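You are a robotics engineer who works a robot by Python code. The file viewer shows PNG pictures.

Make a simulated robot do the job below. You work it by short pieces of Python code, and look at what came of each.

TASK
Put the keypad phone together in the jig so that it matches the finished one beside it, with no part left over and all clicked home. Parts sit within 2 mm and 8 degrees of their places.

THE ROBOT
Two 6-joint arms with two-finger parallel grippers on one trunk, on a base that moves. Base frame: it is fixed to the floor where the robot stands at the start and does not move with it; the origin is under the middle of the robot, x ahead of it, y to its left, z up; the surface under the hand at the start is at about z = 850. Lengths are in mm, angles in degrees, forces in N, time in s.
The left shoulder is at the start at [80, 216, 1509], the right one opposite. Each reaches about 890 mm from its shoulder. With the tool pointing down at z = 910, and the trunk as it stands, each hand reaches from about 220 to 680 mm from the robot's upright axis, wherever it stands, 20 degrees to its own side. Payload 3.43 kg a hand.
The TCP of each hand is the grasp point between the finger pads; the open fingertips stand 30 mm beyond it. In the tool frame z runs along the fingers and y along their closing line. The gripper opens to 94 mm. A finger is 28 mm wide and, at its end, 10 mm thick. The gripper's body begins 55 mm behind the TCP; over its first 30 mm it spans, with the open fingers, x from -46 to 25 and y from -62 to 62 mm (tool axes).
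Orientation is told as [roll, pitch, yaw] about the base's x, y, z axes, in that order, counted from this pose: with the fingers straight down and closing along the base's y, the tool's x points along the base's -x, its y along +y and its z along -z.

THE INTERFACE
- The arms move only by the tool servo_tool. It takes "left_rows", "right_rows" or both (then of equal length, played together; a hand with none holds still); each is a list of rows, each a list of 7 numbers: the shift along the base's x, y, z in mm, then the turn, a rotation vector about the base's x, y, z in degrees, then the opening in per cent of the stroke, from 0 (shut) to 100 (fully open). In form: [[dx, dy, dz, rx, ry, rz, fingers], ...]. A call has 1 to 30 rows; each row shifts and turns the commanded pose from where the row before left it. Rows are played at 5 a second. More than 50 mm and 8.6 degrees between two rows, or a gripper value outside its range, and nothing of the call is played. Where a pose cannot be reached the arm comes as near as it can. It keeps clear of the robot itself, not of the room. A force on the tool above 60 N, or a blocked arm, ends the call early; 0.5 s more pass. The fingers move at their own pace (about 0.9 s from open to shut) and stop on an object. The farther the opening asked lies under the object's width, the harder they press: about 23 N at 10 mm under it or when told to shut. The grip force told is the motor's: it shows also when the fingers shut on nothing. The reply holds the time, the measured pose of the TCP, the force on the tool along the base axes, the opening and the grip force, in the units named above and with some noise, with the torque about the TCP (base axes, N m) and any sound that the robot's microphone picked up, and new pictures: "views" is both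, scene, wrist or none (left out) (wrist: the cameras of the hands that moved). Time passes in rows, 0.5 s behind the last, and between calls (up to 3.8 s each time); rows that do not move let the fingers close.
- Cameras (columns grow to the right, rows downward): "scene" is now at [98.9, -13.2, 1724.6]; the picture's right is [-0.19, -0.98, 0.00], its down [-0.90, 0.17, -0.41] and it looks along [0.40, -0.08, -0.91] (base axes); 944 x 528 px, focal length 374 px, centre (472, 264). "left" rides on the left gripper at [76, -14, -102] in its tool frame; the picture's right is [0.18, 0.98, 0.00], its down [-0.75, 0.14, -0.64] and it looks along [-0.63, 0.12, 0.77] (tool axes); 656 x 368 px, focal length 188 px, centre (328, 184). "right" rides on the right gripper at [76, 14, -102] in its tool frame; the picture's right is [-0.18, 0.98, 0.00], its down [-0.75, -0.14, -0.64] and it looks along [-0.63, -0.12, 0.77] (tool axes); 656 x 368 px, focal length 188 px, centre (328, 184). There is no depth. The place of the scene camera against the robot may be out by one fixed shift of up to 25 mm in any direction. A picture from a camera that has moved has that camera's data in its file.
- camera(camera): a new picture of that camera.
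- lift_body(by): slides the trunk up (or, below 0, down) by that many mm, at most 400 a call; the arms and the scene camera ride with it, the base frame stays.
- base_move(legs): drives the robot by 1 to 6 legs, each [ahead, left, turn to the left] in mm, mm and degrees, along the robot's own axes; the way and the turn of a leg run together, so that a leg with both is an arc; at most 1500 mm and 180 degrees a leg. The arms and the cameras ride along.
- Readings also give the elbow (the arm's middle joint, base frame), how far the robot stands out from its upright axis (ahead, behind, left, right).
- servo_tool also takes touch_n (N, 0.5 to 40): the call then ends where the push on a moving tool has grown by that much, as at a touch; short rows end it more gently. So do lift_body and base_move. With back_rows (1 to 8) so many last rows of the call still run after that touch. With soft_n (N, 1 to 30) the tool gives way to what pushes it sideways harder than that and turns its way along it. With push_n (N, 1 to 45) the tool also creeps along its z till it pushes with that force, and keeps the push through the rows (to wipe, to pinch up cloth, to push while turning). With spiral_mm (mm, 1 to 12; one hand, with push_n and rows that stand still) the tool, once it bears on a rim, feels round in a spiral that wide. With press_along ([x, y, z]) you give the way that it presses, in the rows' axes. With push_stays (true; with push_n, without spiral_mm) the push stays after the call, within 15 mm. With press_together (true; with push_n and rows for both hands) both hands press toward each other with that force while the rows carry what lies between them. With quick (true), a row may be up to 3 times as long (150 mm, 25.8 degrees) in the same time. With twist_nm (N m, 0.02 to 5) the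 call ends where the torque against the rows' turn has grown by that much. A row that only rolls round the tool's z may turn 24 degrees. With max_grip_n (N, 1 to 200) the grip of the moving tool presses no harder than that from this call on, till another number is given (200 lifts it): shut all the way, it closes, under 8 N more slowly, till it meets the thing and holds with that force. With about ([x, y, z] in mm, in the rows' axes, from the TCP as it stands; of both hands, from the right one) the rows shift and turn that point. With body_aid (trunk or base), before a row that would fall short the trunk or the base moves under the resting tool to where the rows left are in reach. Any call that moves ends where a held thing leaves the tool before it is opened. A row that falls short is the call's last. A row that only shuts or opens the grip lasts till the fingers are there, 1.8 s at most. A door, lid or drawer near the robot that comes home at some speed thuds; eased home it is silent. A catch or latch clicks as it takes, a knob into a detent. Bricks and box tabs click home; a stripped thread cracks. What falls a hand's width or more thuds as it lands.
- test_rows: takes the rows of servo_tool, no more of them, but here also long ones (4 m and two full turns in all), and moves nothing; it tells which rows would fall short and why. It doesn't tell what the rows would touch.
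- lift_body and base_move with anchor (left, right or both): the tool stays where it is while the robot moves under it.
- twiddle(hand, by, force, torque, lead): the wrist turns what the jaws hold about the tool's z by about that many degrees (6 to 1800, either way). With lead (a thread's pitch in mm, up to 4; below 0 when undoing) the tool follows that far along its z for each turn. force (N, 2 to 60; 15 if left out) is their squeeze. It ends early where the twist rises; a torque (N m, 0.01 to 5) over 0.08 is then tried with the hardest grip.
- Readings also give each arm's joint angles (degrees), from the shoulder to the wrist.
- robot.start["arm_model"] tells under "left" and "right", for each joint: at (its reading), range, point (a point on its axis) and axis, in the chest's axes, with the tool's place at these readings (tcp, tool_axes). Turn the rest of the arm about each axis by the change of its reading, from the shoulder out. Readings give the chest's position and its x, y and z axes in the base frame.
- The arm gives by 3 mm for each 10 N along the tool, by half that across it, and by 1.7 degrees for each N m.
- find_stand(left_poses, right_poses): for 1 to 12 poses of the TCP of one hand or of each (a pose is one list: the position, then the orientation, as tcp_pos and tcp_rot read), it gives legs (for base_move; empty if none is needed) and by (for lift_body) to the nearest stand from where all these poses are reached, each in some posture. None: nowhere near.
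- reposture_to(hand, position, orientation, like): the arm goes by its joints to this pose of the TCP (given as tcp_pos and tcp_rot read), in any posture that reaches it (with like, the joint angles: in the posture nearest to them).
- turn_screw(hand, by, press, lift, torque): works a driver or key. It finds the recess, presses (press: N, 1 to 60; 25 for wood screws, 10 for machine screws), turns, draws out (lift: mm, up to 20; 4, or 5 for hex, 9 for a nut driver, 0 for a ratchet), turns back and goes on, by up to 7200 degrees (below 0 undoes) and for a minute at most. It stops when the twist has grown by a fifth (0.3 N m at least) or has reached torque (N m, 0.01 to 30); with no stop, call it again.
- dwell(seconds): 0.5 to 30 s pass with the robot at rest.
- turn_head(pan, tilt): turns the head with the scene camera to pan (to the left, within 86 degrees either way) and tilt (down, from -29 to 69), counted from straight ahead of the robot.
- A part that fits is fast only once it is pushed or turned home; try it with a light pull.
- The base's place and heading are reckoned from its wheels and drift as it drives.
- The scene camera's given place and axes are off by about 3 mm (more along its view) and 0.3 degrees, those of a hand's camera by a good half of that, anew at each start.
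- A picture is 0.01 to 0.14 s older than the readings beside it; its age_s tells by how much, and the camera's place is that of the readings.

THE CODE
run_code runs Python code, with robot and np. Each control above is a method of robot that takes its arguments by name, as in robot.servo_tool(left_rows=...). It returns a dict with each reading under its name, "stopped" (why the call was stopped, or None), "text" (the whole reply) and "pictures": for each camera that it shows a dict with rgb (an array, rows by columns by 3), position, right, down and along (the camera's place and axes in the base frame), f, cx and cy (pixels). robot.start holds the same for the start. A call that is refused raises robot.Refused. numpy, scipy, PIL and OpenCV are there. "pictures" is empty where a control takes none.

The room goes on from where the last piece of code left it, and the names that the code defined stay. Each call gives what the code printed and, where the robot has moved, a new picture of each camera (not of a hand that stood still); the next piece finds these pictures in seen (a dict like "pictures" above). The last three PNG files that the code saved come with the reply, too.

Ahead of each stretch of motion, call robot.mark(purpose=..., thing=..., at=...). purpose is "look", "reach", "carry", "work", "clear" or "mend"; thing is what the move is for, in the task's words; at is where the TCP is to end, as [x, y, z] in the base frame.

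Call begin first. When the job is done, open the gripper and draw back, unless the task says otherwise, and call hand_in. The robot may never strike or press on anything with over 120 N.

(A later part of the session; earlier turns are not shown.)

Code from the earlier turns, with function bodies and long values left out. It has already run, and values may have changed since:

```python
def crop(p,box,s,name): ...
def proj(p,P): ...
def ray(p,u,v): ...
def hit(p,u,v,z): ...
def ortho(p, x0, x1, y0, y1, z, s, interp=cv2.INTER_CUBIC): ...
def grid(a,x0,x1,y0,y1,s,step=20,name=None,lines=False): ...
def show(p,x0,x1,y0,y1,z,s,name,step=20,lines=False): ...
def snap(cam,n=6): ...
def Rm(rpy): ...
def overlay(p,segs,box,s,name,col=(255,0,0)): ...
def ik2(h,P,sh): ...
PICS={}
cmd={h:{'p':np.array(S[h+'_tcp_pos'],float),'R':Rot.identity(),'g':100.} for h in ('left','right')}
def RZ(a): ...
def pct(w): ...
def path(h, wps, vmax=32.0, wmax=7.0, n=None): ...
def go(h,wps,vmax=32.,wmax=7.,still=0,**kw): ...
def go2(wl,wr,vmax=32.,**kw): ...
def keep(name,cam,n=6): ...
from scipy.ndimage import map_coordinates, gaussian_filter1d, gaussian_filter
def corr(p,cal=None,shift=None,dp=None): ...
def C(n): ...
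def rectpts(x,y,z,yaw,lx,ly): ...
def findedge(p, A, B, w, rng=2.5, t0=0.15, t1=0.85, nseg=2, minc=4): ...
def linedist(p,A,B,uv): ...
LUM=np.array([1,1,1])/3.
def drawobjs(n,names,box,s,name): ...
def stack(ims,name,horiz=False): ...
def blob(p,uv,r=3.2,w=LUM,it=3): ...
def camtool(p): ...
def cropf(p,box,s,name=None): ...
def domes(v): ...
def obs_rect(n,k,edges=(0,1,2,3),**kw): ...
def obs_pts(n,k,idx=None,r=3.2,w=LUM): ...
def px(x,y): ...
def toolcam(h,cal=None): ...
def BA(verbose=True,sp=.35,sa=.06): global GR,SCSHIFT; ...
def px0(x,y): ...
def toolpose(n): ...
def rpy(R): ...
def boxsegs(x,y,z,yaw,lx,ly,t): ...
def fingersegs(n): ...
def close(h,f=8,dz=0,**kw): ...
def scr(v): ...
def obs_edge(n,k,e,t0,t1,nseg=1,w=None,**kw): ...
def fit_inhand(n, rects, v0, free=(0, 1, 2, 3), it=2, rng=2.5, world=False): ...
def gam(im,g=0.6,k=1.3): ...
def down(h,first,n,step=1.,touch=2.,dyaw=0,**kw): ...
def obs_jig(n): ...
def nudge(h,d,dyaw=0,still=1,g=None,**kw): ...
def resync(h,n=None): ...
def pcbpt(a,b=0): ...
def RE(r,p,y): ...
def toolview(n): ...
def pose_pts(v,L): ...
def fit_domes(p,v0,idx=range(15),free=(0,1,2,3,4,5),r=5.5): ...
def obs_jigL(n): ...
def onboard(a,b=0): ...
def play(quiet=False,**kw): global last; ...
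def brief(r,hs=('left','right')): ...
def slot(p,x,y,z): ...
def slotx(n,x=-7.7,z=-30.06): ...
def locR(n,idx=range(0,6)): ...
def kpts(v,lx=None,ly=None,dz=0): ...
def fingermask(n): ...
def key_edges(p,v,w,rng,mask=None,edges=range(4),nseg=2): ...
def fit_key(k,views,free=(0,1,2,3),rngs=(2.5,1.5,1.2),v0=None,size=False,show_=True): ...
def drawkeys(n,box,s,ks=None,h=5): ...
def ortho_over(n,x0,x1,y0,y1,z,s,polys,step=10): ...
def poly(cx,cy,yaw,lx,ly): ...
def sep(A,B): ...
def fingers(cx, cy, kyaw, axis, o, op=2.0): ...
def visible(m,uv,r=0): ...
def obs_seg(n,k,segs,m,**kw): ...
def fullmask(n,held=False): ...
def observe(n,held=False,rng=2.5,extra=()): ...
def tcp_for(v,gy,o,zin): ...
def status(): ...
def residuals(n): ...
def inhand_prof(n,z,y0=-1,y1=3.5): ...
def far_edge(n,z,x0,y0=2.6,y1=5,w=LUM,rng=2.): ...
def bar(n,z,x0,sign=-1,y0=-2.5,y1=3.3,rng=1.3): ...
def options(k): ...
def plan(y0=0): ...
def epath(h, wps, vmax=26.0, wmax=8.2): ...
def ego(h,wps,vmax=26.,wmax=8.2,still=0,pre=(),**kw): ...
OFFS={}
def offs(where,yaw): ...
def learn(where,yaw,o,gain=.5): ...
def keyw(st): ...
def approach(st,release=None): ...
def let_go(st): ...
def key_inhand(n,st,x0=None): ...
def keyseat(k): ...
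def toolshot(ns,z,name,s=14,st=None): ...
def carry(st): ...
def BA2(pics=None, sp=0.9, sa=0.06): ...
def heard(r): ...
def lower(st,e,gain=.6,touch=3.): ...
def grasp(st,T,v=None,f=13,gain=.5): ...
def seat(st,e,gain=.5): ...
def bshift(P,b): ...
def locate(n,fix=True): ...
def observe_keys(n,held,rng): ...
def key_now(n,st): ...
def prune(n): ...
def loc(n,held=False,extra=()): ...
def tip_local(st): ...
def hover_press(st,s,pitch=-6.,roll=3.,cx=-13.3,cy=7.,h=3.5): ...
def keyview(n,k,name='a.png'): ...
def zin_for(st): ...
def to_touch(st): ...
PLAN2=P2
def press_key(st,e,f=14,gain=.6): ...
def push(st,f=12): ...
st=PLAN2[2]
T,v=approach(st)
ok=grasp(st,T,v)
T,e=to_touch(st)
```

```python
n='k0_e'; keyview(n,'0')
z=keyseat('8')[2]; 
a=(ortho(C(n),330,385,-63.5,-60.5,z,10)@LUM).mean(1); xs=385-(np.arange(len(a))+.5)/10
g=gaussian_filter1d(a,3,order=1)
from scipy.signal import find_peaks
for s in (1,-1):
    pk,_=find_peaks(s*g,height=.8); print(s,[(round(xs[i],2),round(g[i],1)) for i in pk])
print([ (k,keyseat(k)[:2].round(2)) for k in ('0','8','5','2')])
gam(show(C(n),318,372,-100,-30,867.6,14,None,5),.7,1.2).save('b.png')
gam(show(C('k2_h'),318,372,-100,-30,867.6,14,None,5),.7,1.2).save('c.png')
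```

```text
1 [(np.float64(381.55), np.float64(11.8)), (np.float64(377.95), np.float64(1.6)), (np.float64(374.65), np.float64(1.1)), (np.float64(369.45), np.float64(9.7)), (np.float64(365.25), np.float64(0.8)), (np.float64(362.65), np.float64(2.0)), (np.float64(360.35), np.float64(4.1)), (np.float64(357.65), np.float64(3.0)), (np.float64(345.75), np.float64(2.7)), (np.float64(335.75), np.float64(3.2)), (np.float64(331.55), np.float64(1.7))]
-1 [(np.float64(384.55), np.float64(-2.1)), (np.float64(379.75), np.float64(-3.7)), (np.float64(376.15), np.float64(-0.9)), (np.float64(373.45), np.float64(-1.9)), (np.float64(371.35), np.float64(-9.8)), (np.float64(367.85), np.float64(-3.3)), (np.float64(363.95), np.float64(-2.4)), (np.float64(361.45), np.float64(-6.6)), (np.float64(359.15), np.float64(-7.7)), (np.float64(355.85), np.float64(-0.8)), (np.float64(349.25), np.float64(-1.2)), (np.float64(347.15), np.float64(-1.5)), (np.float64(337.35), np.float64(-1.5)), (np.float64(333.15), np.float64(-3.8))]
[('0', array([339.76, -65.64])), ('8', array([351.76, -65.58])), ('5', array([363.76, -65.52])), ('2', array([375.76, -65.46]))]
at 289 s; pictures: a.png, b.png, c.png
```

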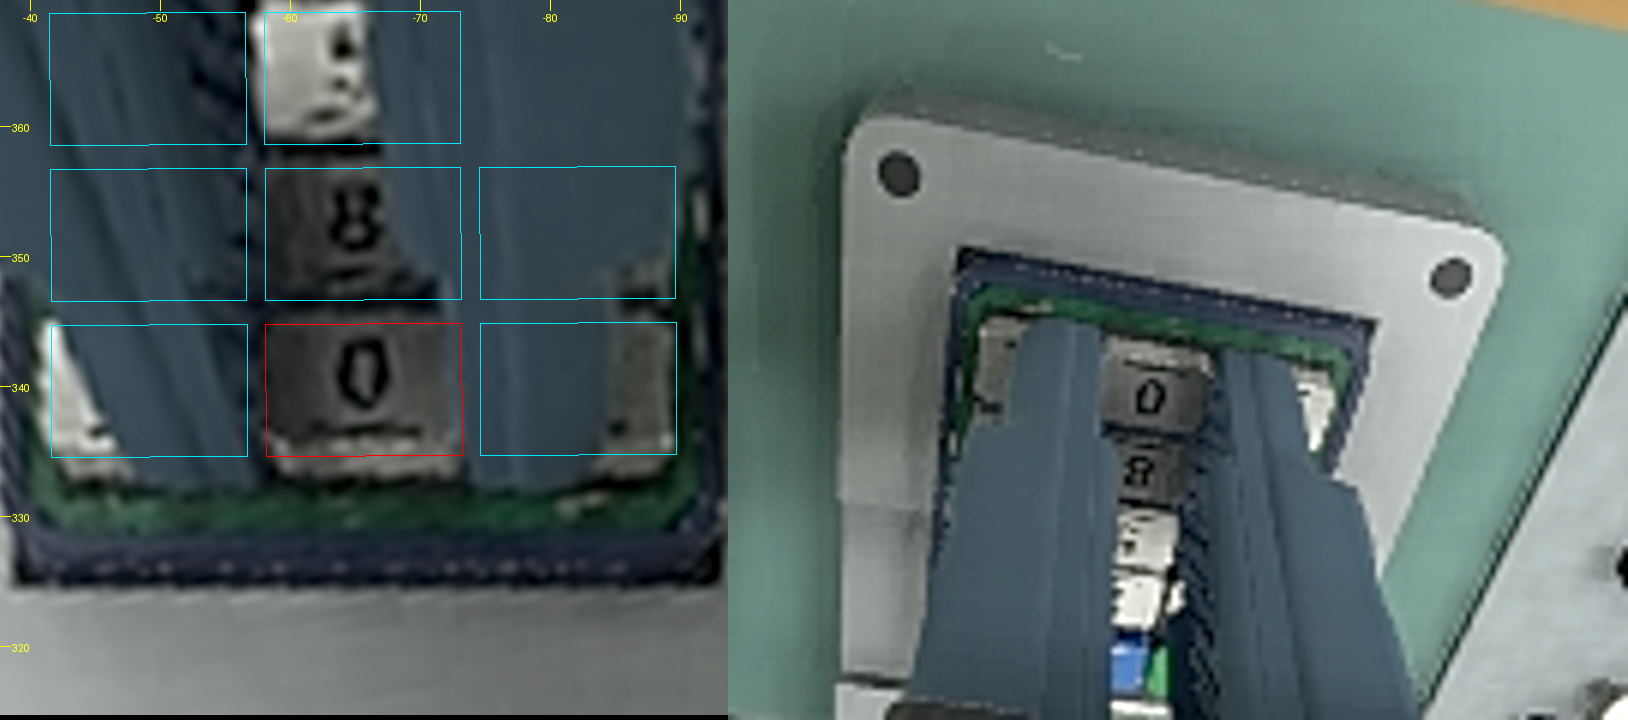

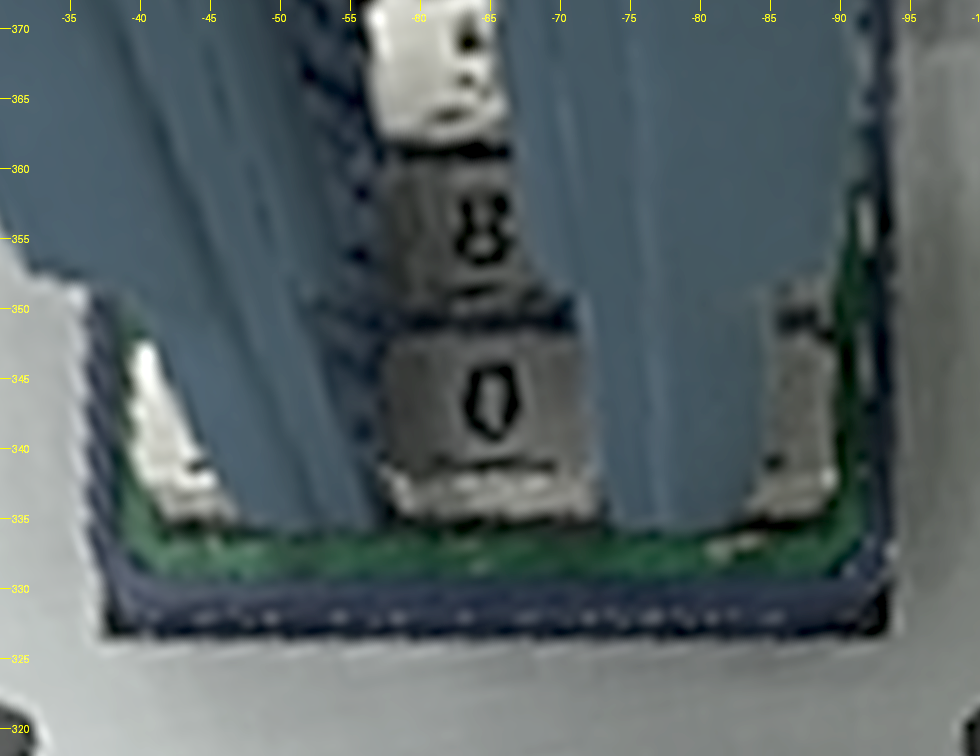

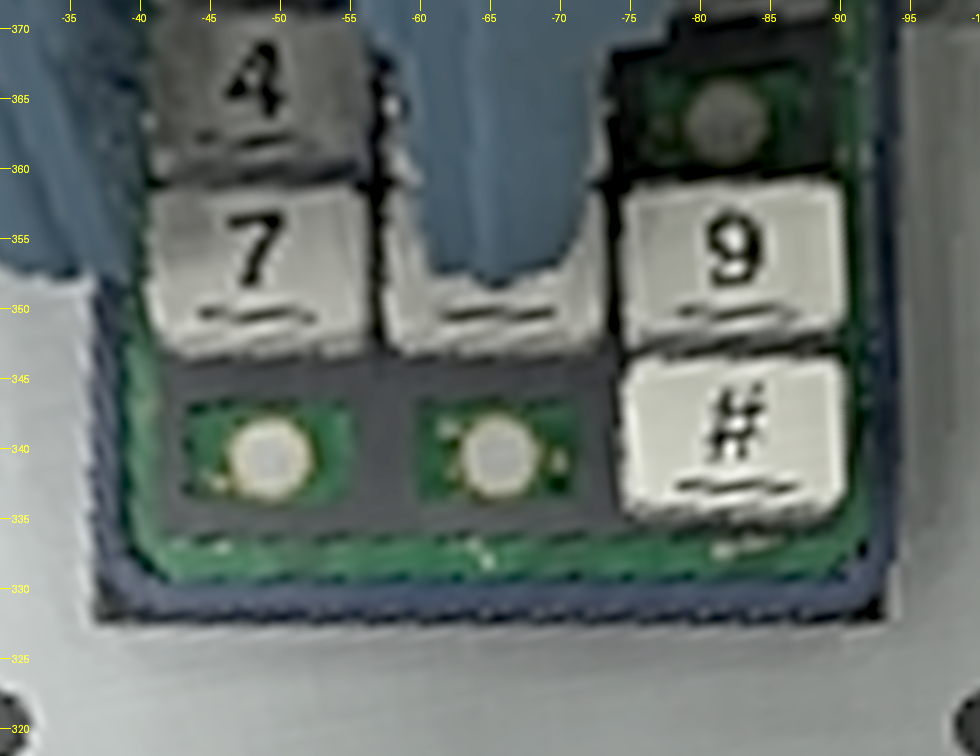

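```python
r=nudge('left',[.55,.5,.1],still=2)
n='k0_e'; keep(n,'left'); T,e=key_now(n,st); keyview(n,'0')
a=(ortho(C(n),330,385,-63.5,-60.5,z,10)@LUM).mean(1); g=gaussian_filter1d(a,3,order=1)
for s in (1,-1):
    pk,_=find_peaks(s*g,height=2.5); print(s,[(float(round(xs[i],2)),float(round(g[i],1))) for i in pk])
```

```text
t=289.5  | left p=[346.1, -65.1, 904.5] r=[-0.1, 0.0, 0.3] F=[-0.2, 0.0, 1.1] w=14.2 gf=13.4 
k0_e tool [345.05 -65.7  904.34] [-0.11 -0.01  0.3 ] board [0. 0. 0.] rms 0.3 21
key [339.78 -65.79 873.42] to seat [-0.01  0.15 -1.58] off [-1.32  0.21 -0.26]
1 [(381.55, 12.3), (369.45, 10.6), (360.35, 4.3), (357.65, 2.9), (345.75, 2.6), (335.75, 3.4)]
-1 [(379.75, -3.9), (371.35, -10.2), (367.85, -3.9), (363.95, -2.6), (361.45, -6.8), (359.15, -8.1), (333.15, -4.0)]
at 290 s; pictures: scene, a.png
```

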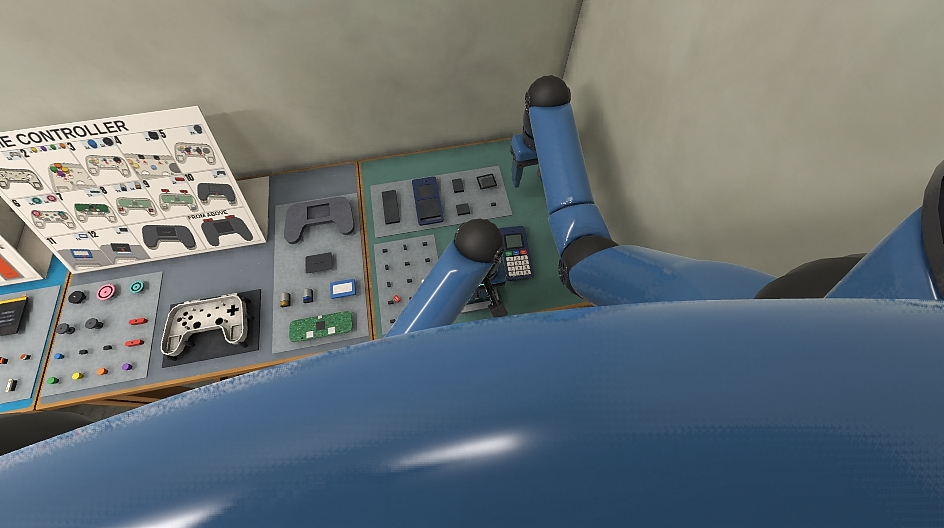

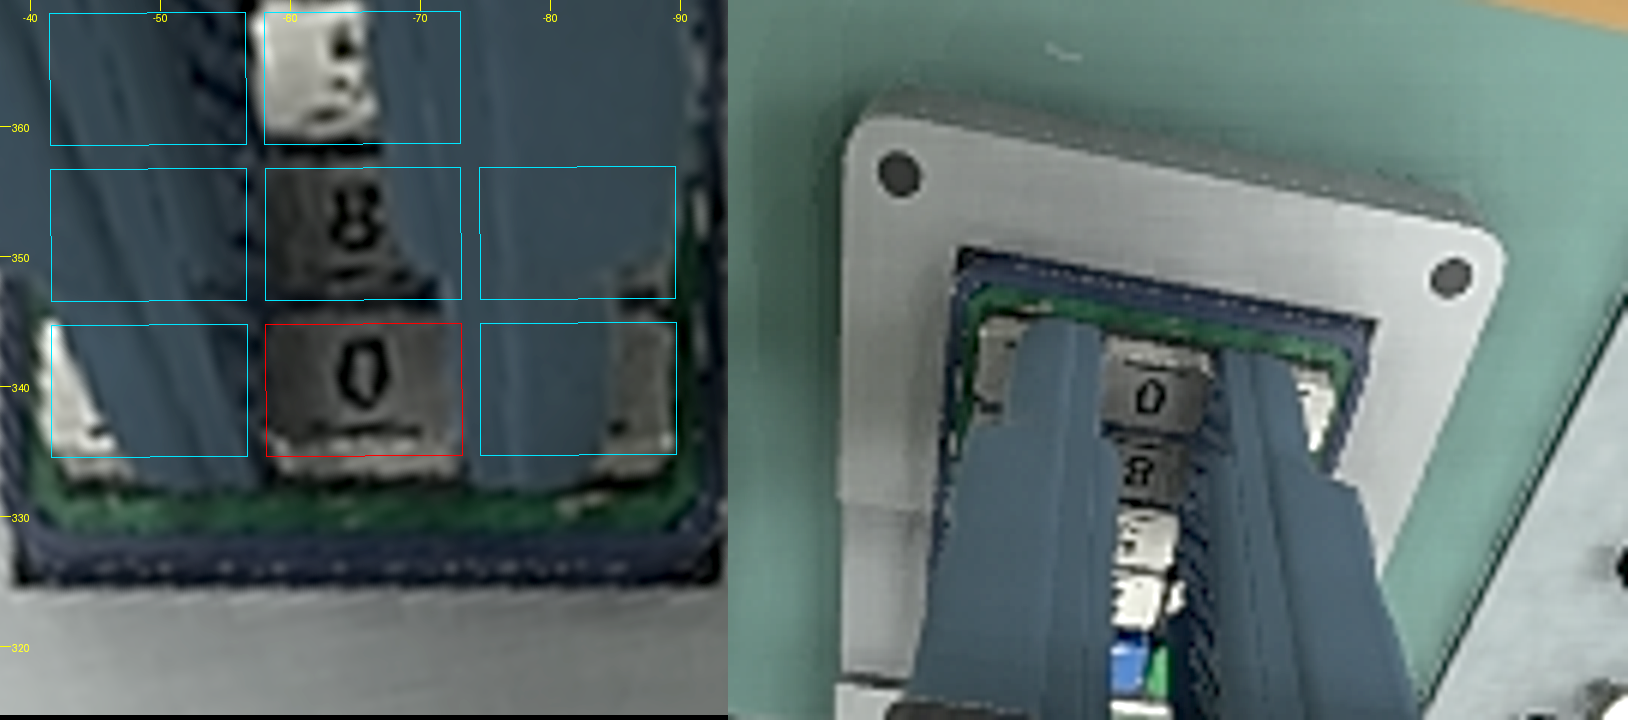

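```python
def redo(st,d=(0,0)):
    g=cmd['left']['g']
    r=play(left_rows=[[d[0]*.5,d[1]*.5,1.3,0,0,0,g],[d[0]*.5,d[1]*.5,.3,0,0,0,g],[0,0,0,0,0,0,g]]+[[0,0,-.5,0,0,0,g]]*9,touch_n=2.)
    n='k%s_e'%st['k']; keep(n,'left'); return key_now(n,st)
T,e=redo(st); keyview(n,'0')
a=(ortho(C(n),330,385,-63.5,-60.5,z,10)@LUM).mean(1); g=gaussian_filter1d(a,3,order=1)
for s in (1,-1):
    pk,_=find_peaks(s*g,height=2.5); print(s,[(float(round(xs[i],2)),float(round(g[i],1))) for i in pk])
```

```text
t=291.9 stopped in row 10 (left hand): the force on the tool changed by as muc | left p=[346.1, -65.4, 904.8] r=[0.0, 0.0, 0.3] F=[-0.5, 1.3, 1.0] w=14.2 gf=13.3 
k0_e tool [345.76 -65.34 904.23] [-0.06  0.02  0.3 ] board [0. 0. 0.] rms 0.32 21
key [340.47 -65.4  873.31] to seat [-0.71 -0.24 -1.47] off [-0.61  0.57 -0.57]
1 [(381.85, 9.5), (374.85, 3.0), (372.35, 6.4), (369.55, 8.5), (357.55, 3.1), (346.35, 3.1), (336.45, 4.3)]
-1 [(373.55, -9.1), (371.15, -10.2), (361.15, -4.0), (359.05, -4.4), (333.85, -4.8)]
at 292 s; pictures: scene, a.png
```

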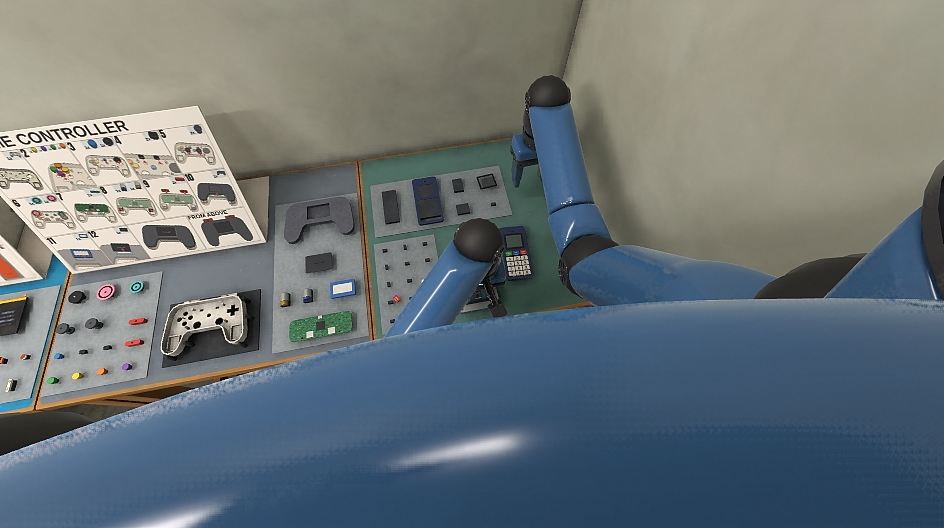

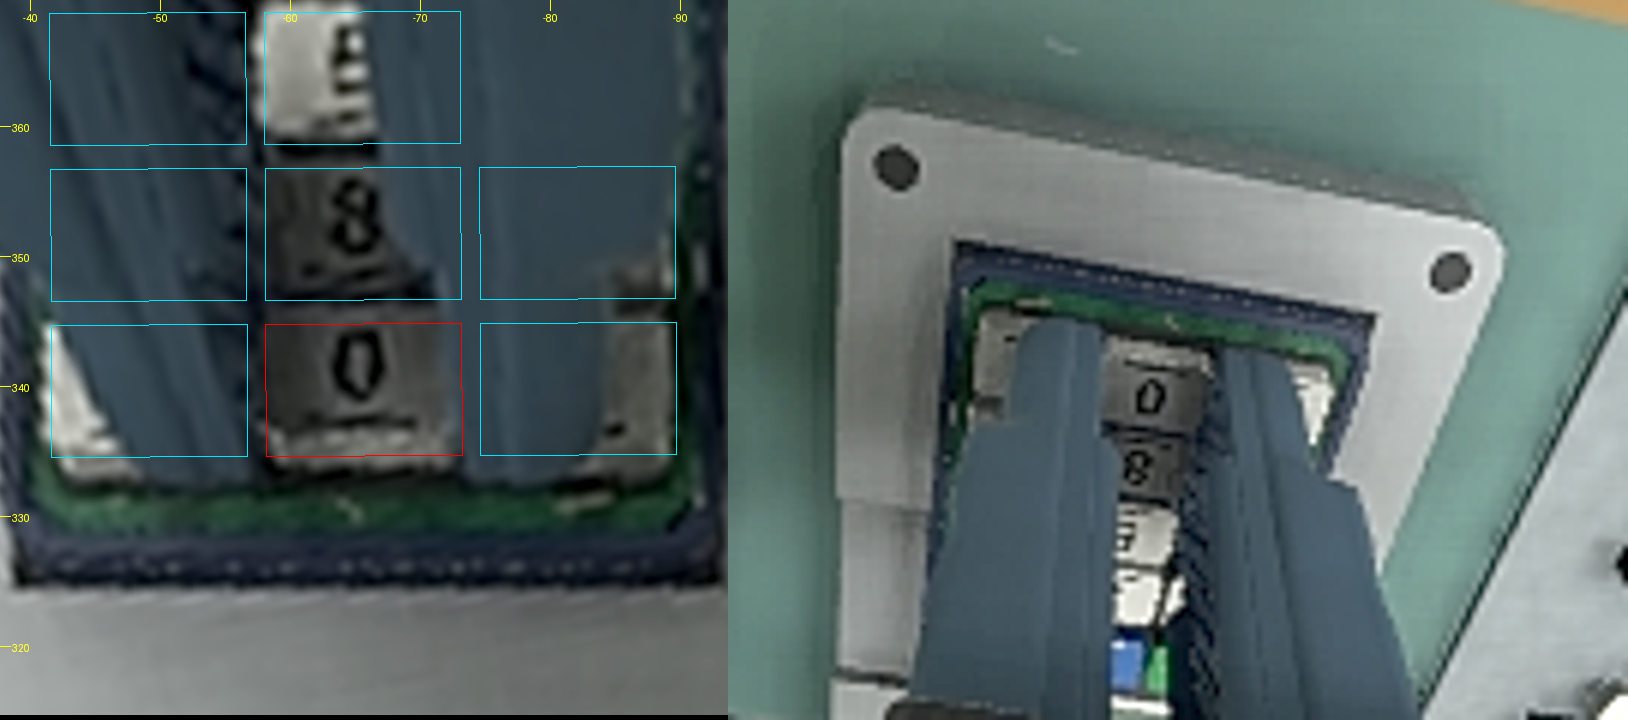

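```python
PICS['k0_e']['bs']=np.array([.6,.45,0])
e=hover_press(st,-1,-6,1,cx=-13.3,cy=5.5,h=2.5)
if np.abs(e[:2]).max()<2 and -6.5<e[2]<-2: ok,e=press_key(st,e,gain=.3)
```

```text
t=294.4  | left p=[350.3, -50.9, 908.6] r=[0.9, -6.2, 0.0] F=[0.2, -0.1, -0.2] w=18.2 gf=0.1 
k0_g tool [349.59 -50.8  908.45] [ 1.11 -6.3   0.18] board [0.57 0.07 0.07] rms 0.29 30
tip to key [ 0.35 -0.63 -2.87] off [-1.16  0.82 -1.17]
t=297.6 stopped in row 13 (left hand): the force on the tool changed by as muc | left p=[349.3, -51.0, 905.9] r=[0.8, -6.0, 0.1] F=[0.4, 0.3, 2.4] w=18.2 gf=0.1 HEARD: SNAP
k0_h tool [349.56 -51.05 905.16] [ 0.97 -6.    0.17] board [0.34 0.04 0.01] rms 0.2 27
snap True tip to key [ 0.34 -0.27  0.34]
at 298 s; pictures: scene, left, a.png
```

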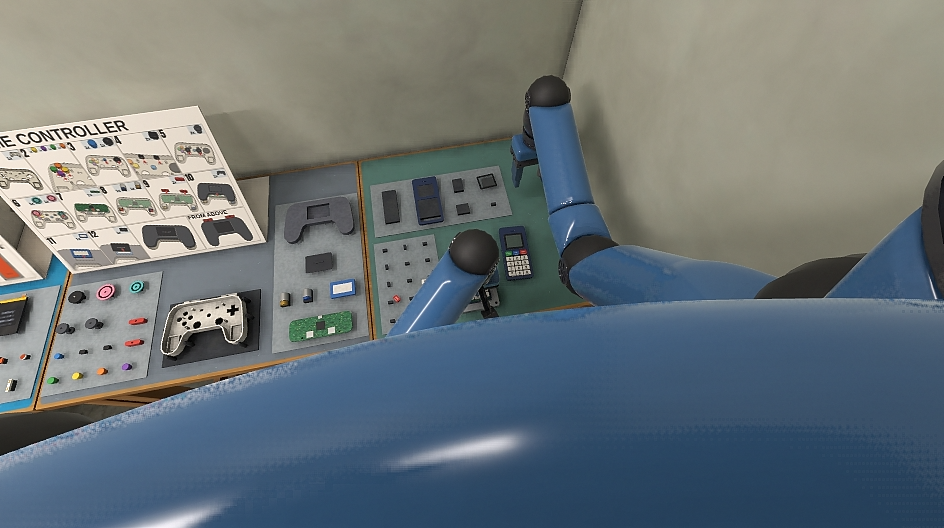

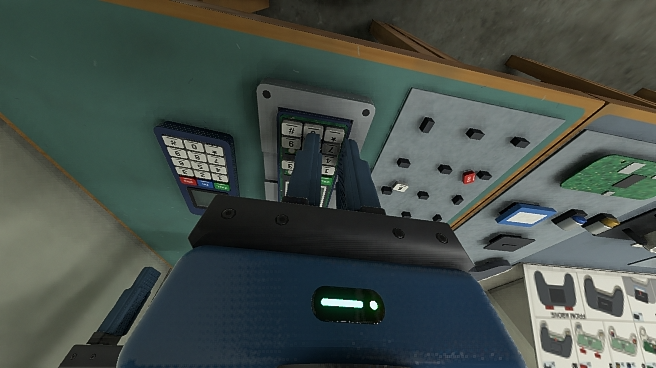

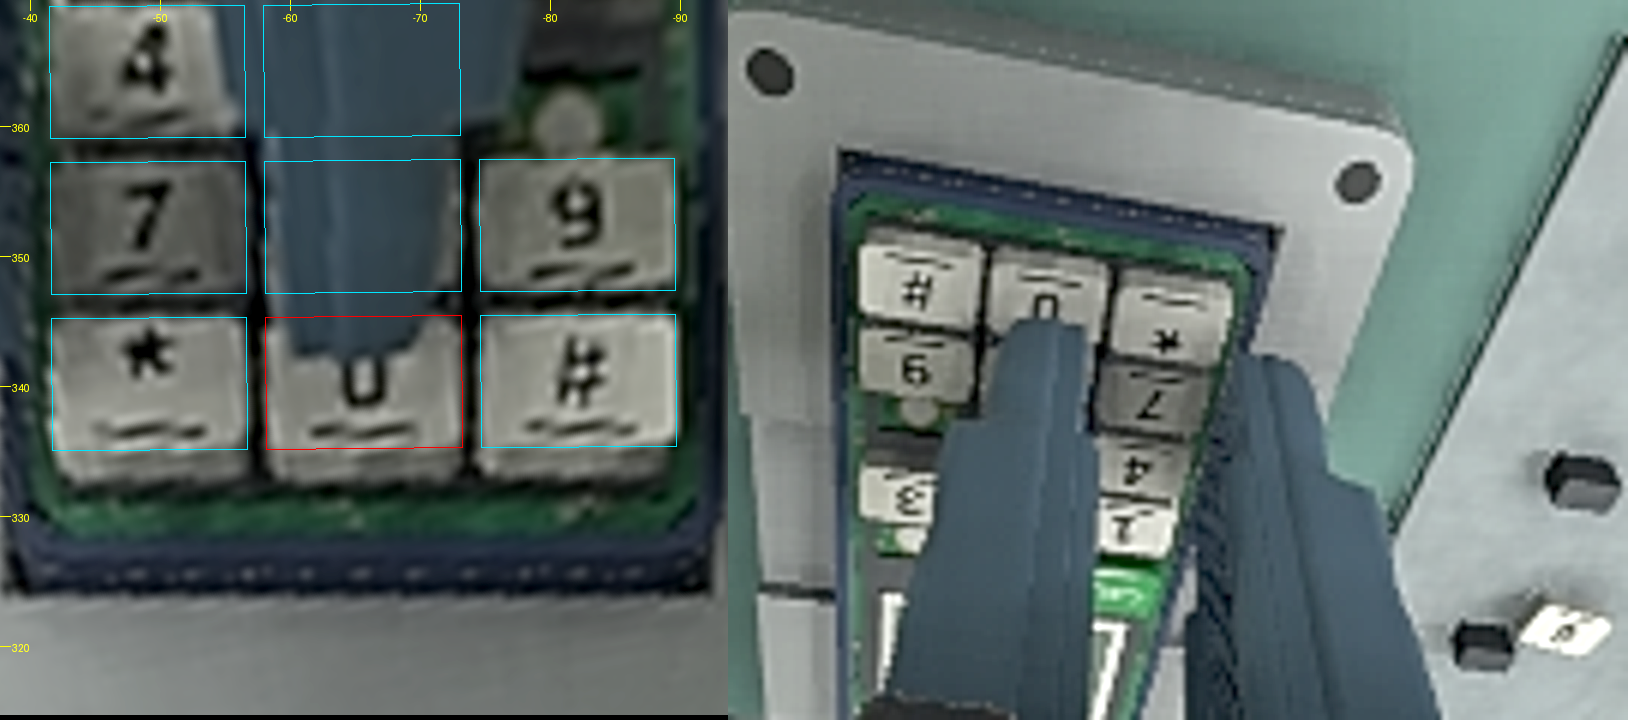

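```python
st=PLAN2[3]; T,v=approach(st)
```

```text
t=299.7  | left p=[389.8, 42.8, 898.4] r=[-0.1, 0.2, -7.9] F=[0.6, -0.2, -0.3] w=24.3 gf=0.1 
k6_a tool [389.44  42.56 898.45] [ 0.01  0.12 -7.82] board [ 0.37 -0.16  0.35] rms 0.48 60
off [-0.95  1.7  -1.77]
6 [399.6   40.01 857.4   -6.15   0.     0.  ] [] n 6 med 0.05
   was [399.42  40.2  857.4   -8.21   0.     0.  ]
at 300 s; pictures: scene, left, a.png
```

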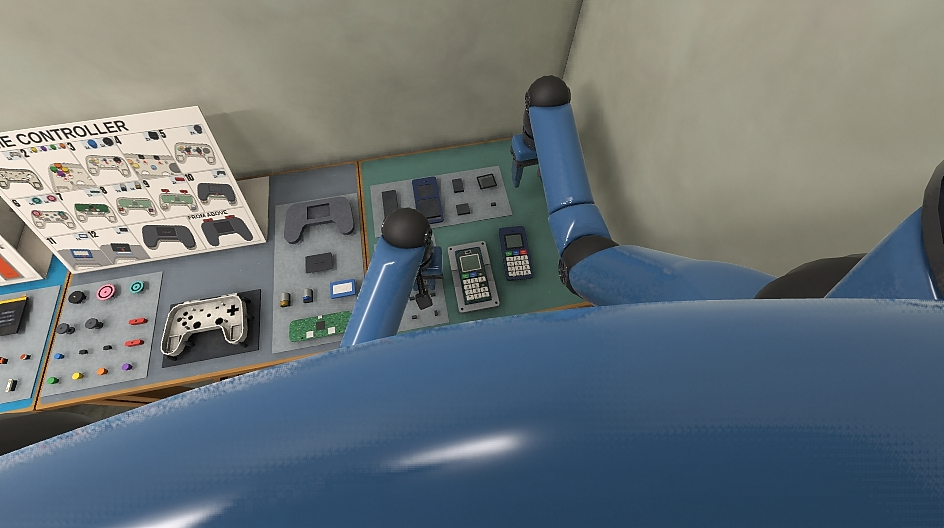

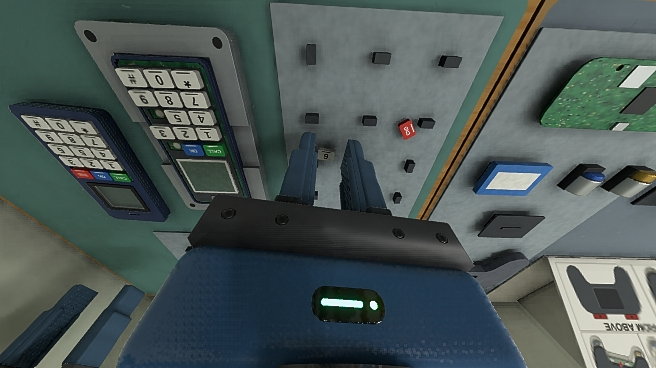

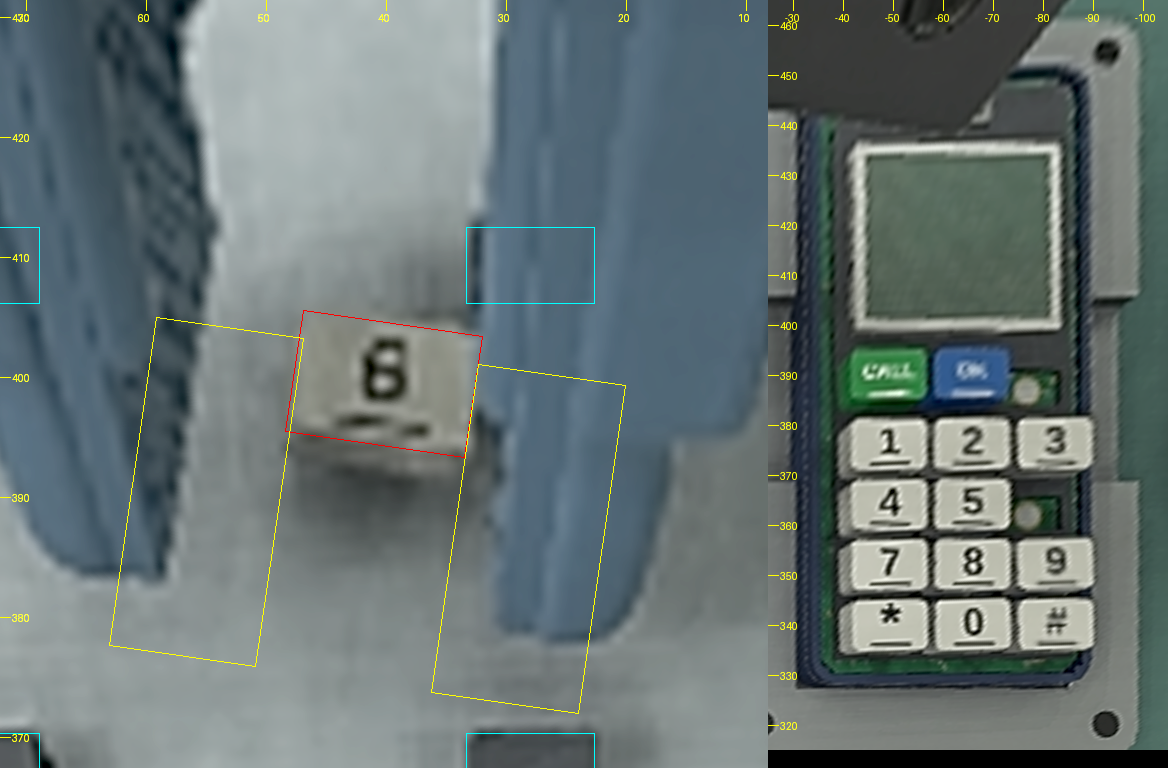

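```python
st['o']=-9.6; st['gy']=-7.8
ok=grasp(st,T,v); print(ok,st)
```

```text
t=301.7  | left p=[389.7, 41.0, 887.6] r=[-0.1, -0.2, -7.9] F=[-0.8, -0.3, 0.4] w=18.6 gf=0.1 
k6_b tool [389.6   41.33 887.61] [ 0.   -0.25 -7.81] board [ 0.37 -0.22  0.26] rms 0.56 40
want [390.03  41.38 888.  ] off [-1.33  1.19 -1.39]
t=302.4  | left p=[390.1, 40.9, 887.5] r=[-0.1, -0.2, -7.9] F=[-0.4, 0.3, 1.7] w=14.2 gf=11.9 
k6_c tool [390.14  41.12 887.45] [-0.   -0.23 -7.81] board [ 0.41 -0.22  0.24] rms 0.61 43
in hand by world [  9.33   0.24 -30.09] by edge nan w 14.2
True {'k': '6', 'gy': -7.8, 'py': 0, 'o': -9.6, 'axis': 0, 'dy': 0, 'clr': 2.8, 'drop': True, 'zin': -30.085327064982412, 'xin': 9.328093720215096}
at 302 s; pictures: scene, left, b.png
```

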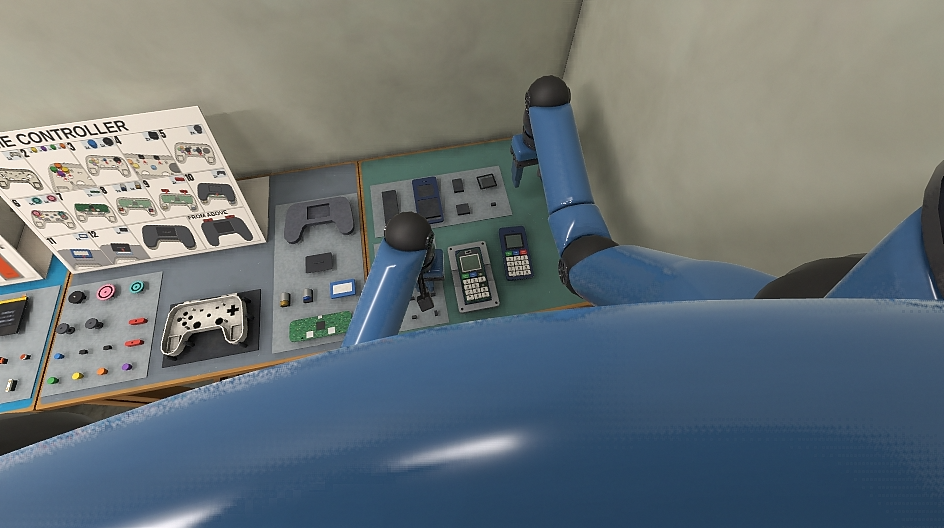

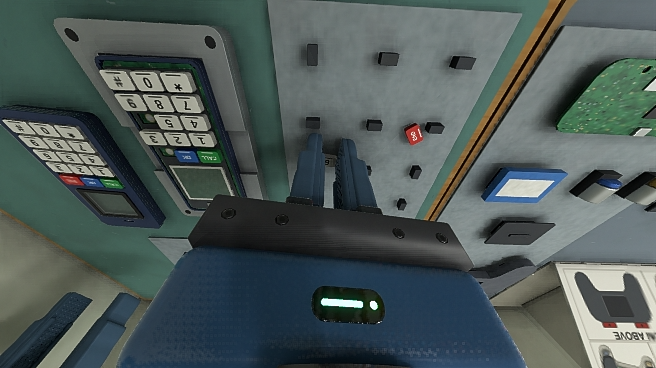

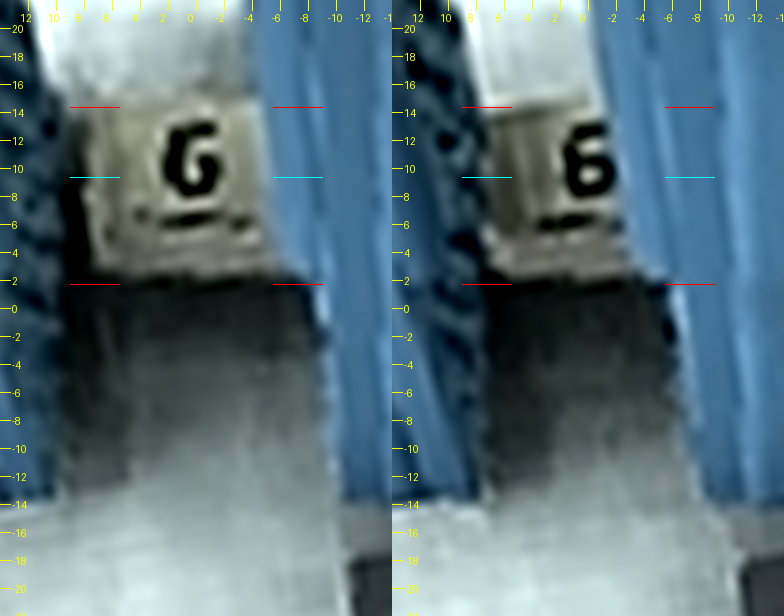

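```python
st['xin']=9.75
T,e=to_touch(st); keyview('k6_e','6','b.png')
```

```text
t=304.8  | left p=[354.8, -82.3, 908.4] r=[-0.1, 0.1, 0.4] F=[0.3, 0.3, 0.5] w=14.2 gf=11.9 
k6_d tool [353.53 -81.67 909.04] [0.   0.05 0.44] board [ 0.22  0.2  -0.09] rms 0.26 28
key [363.25 -81.59 878.94] to seat [ 0.79 -0.18 -7.1 ] off [-1.27  1.13 -1.29]
t=306.5 stopped in row 6 (left hand): the force on the tool changed by as much | left p=[353.5, -82.7, 904.0] r=[-0.1, 0.1, 0.4] F=[0.7, 0.3, 0.8] w=14.2 gf=11.8 
k6_e tool [354.4  -82.1  904.25] [0.02 0.06 0.43] board [ 0.25  0.19 -0.1 ] rms 0.25 29
key [364.12 -82.01 874.16] to seat [-0.06  0.24 -2.32] off [-0.9   0.82  0.25]
at 307 s; pictures: scene, left, a.png, b.png
```

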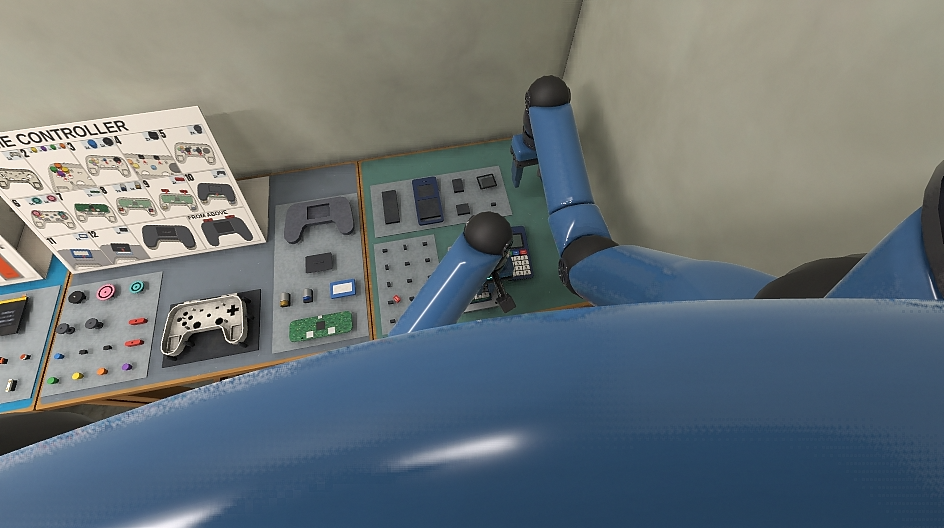

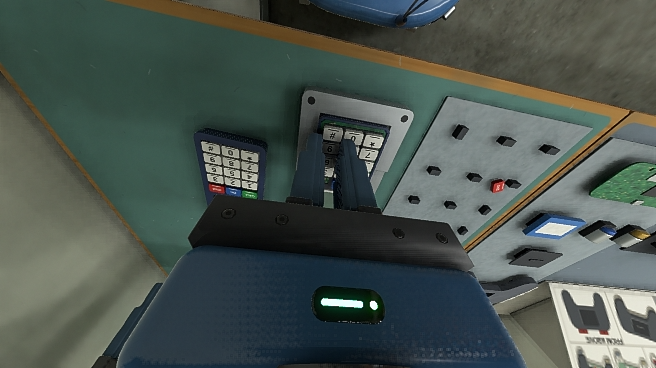

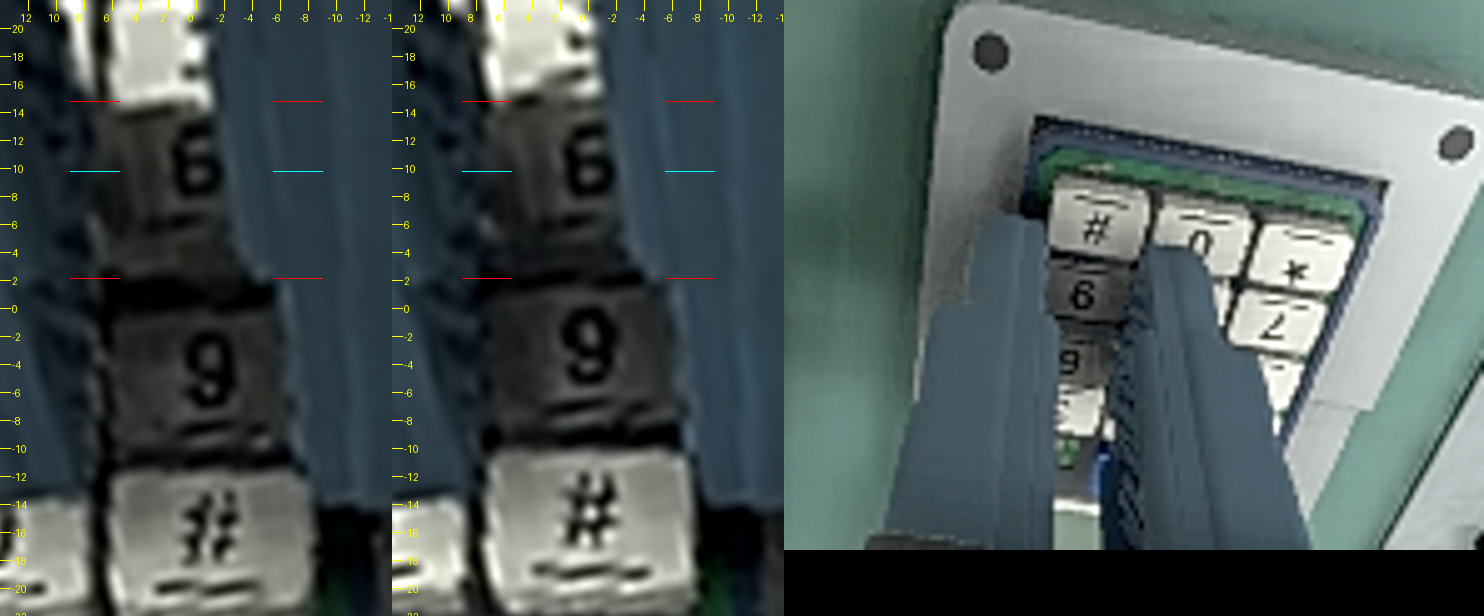

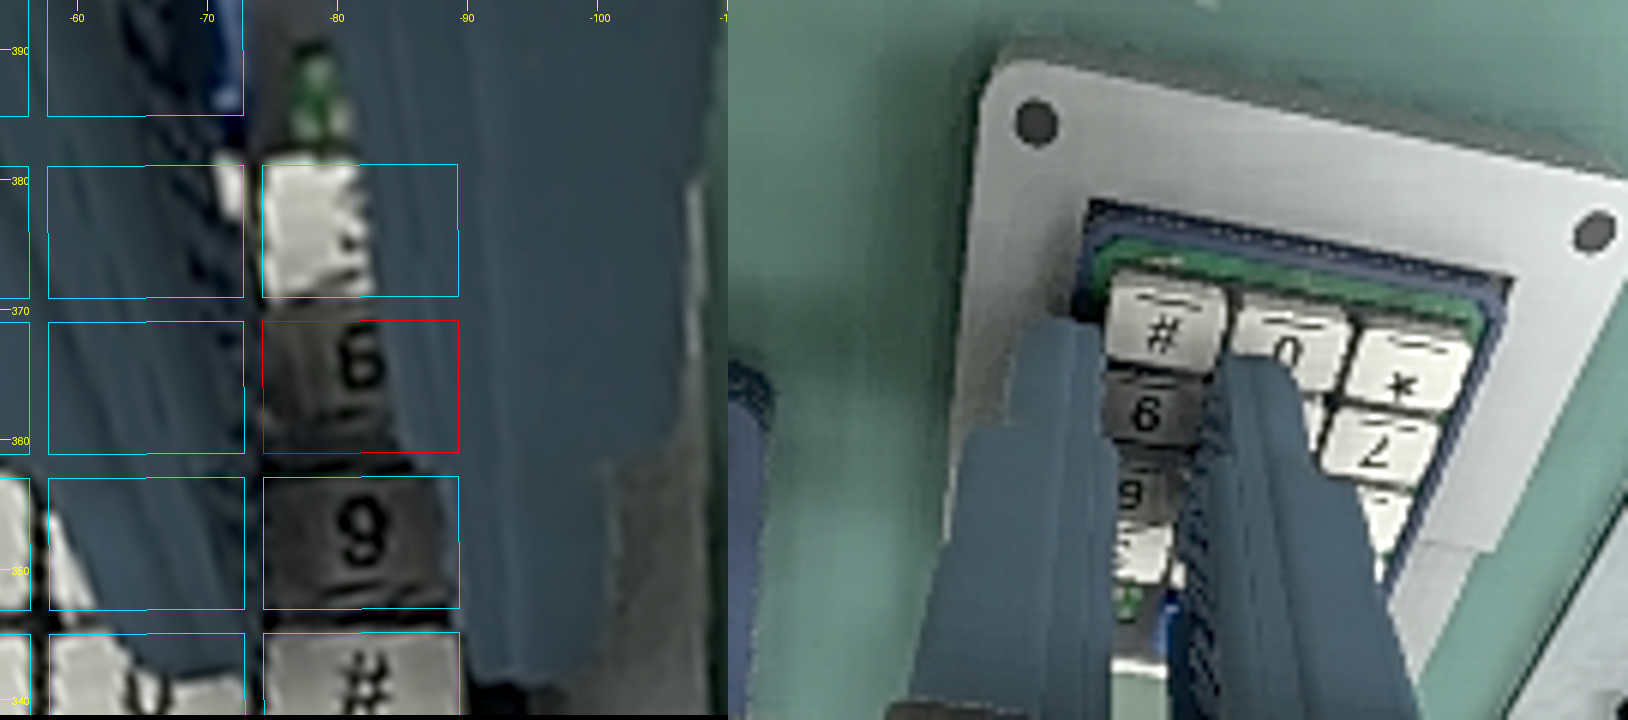

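```python
e=hover_press(st,-1,6,3,cx=13.3,cy=6.,h=2.5)
if np.abs(e[:2]).max()<2 and -6.5<e[2]<-2: ok,e=press_key(st,e,gain=.4)
```

```text
t=308.9  | left p=[354.7, -66.9, 910.9] r=[2.8, 6.2, 0.6] F=[0.3, -0.2, -0.2] w=18.1 gf=0.0 
k6_g tool [354.51 -68.3  910.5 ] [2.85 6.11 0.63] board [-0.19  0.28 -0.09] rms 0.34 25
tip to key [-0.76  0.18 -4.51] off [-0.44  0.73  0.41]
t=312.1 stopped in row 14 (left hand): the force on the tool changed by as muc | left p=[354.9, -68.5, 905.4] r=[2.4, 5.6, 0.5] F=[-0.8, 1.1, 2.6] w=18.2 gf=0.0 HEARD: SNAP
k6_h tool [354.06 -68.17 905.62] [2.44 5.58 0.62] board [-0.12  0.16 -0.  ] rms 0.24 24
snap True tip to key [-0.54  0.12  0.18]
at 312 s; pictures: scene, left, a.png
```

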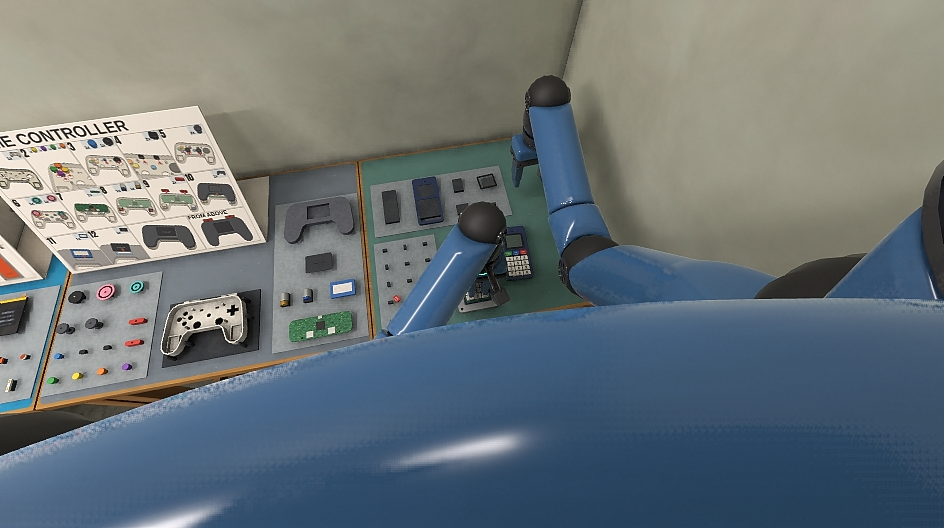

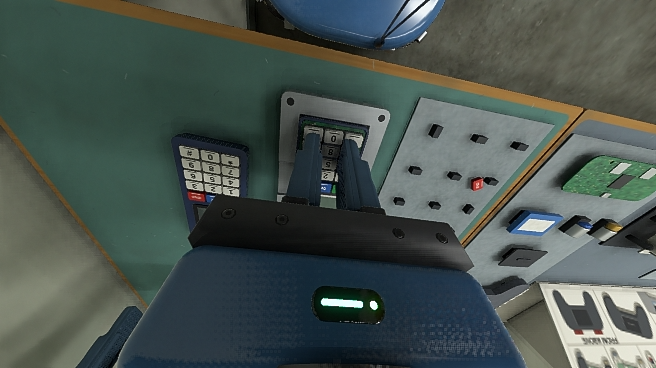

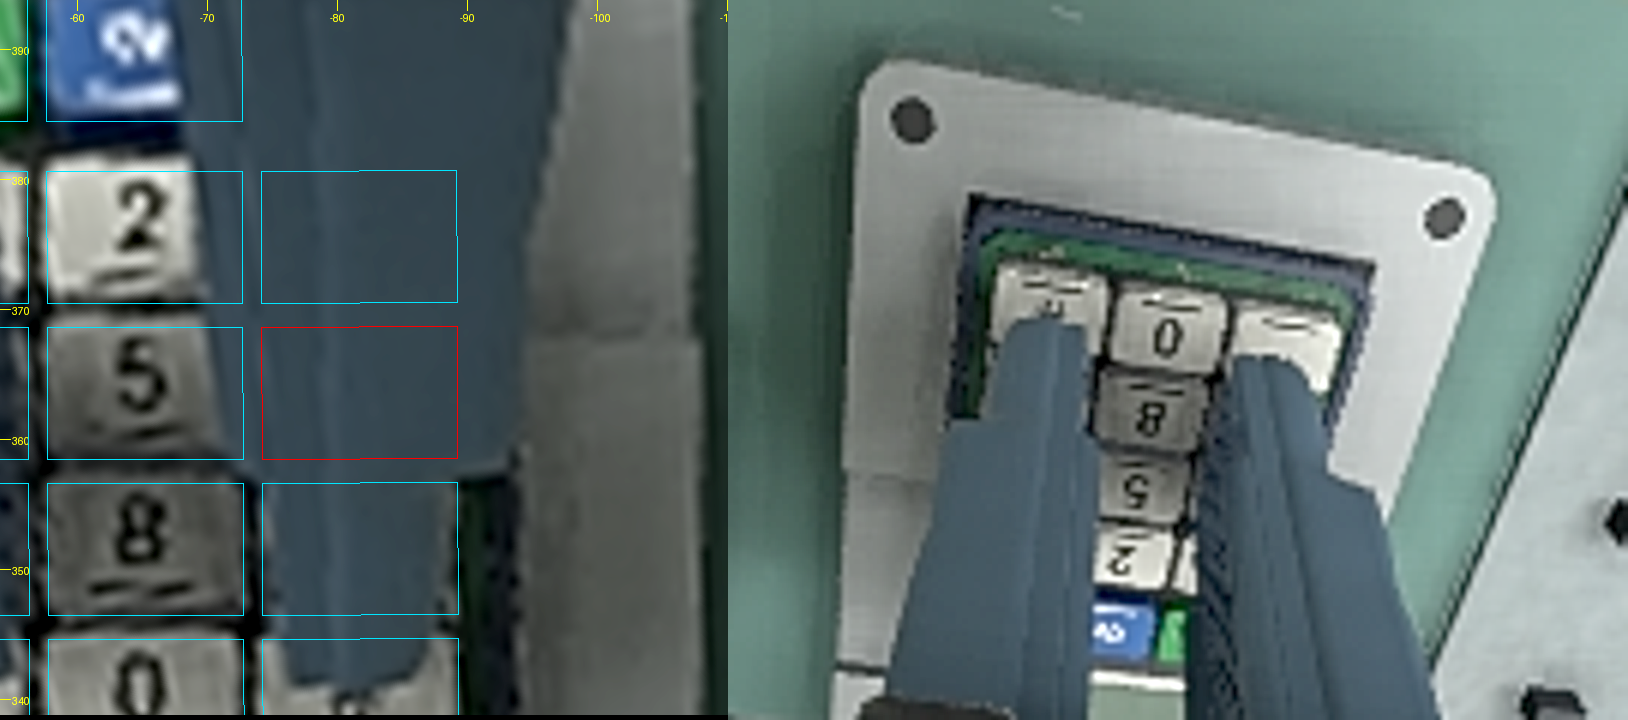

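```python
st=PLAN2[4]; OFFS[('mat',-45)]=np.array([-0.9,0.7,-0.6]); T,v=approach(st)
```

```text
t=314.8  | left p=[374.6, 105.0, 898.3] r=[-0.1, 0.0, -58.5] F=[-0.2, 0.4, 0.4] w=24.1 gf=0.2 
kEND_a tool [374.13 105.32 899.05] [ -0.03   0.06 -58.24] board [0. 0. 0.] rms 0.28 20
off [-0.18  1.22 -1.55]
END [372.85 105.97 857.4  -54.29   0.     0.  ] [] n 6 med 0.01
   was [372.89 105.65 857.4  -55.49   0.     0.  ]
at 315 s; pictures: scene, left, a.png
```

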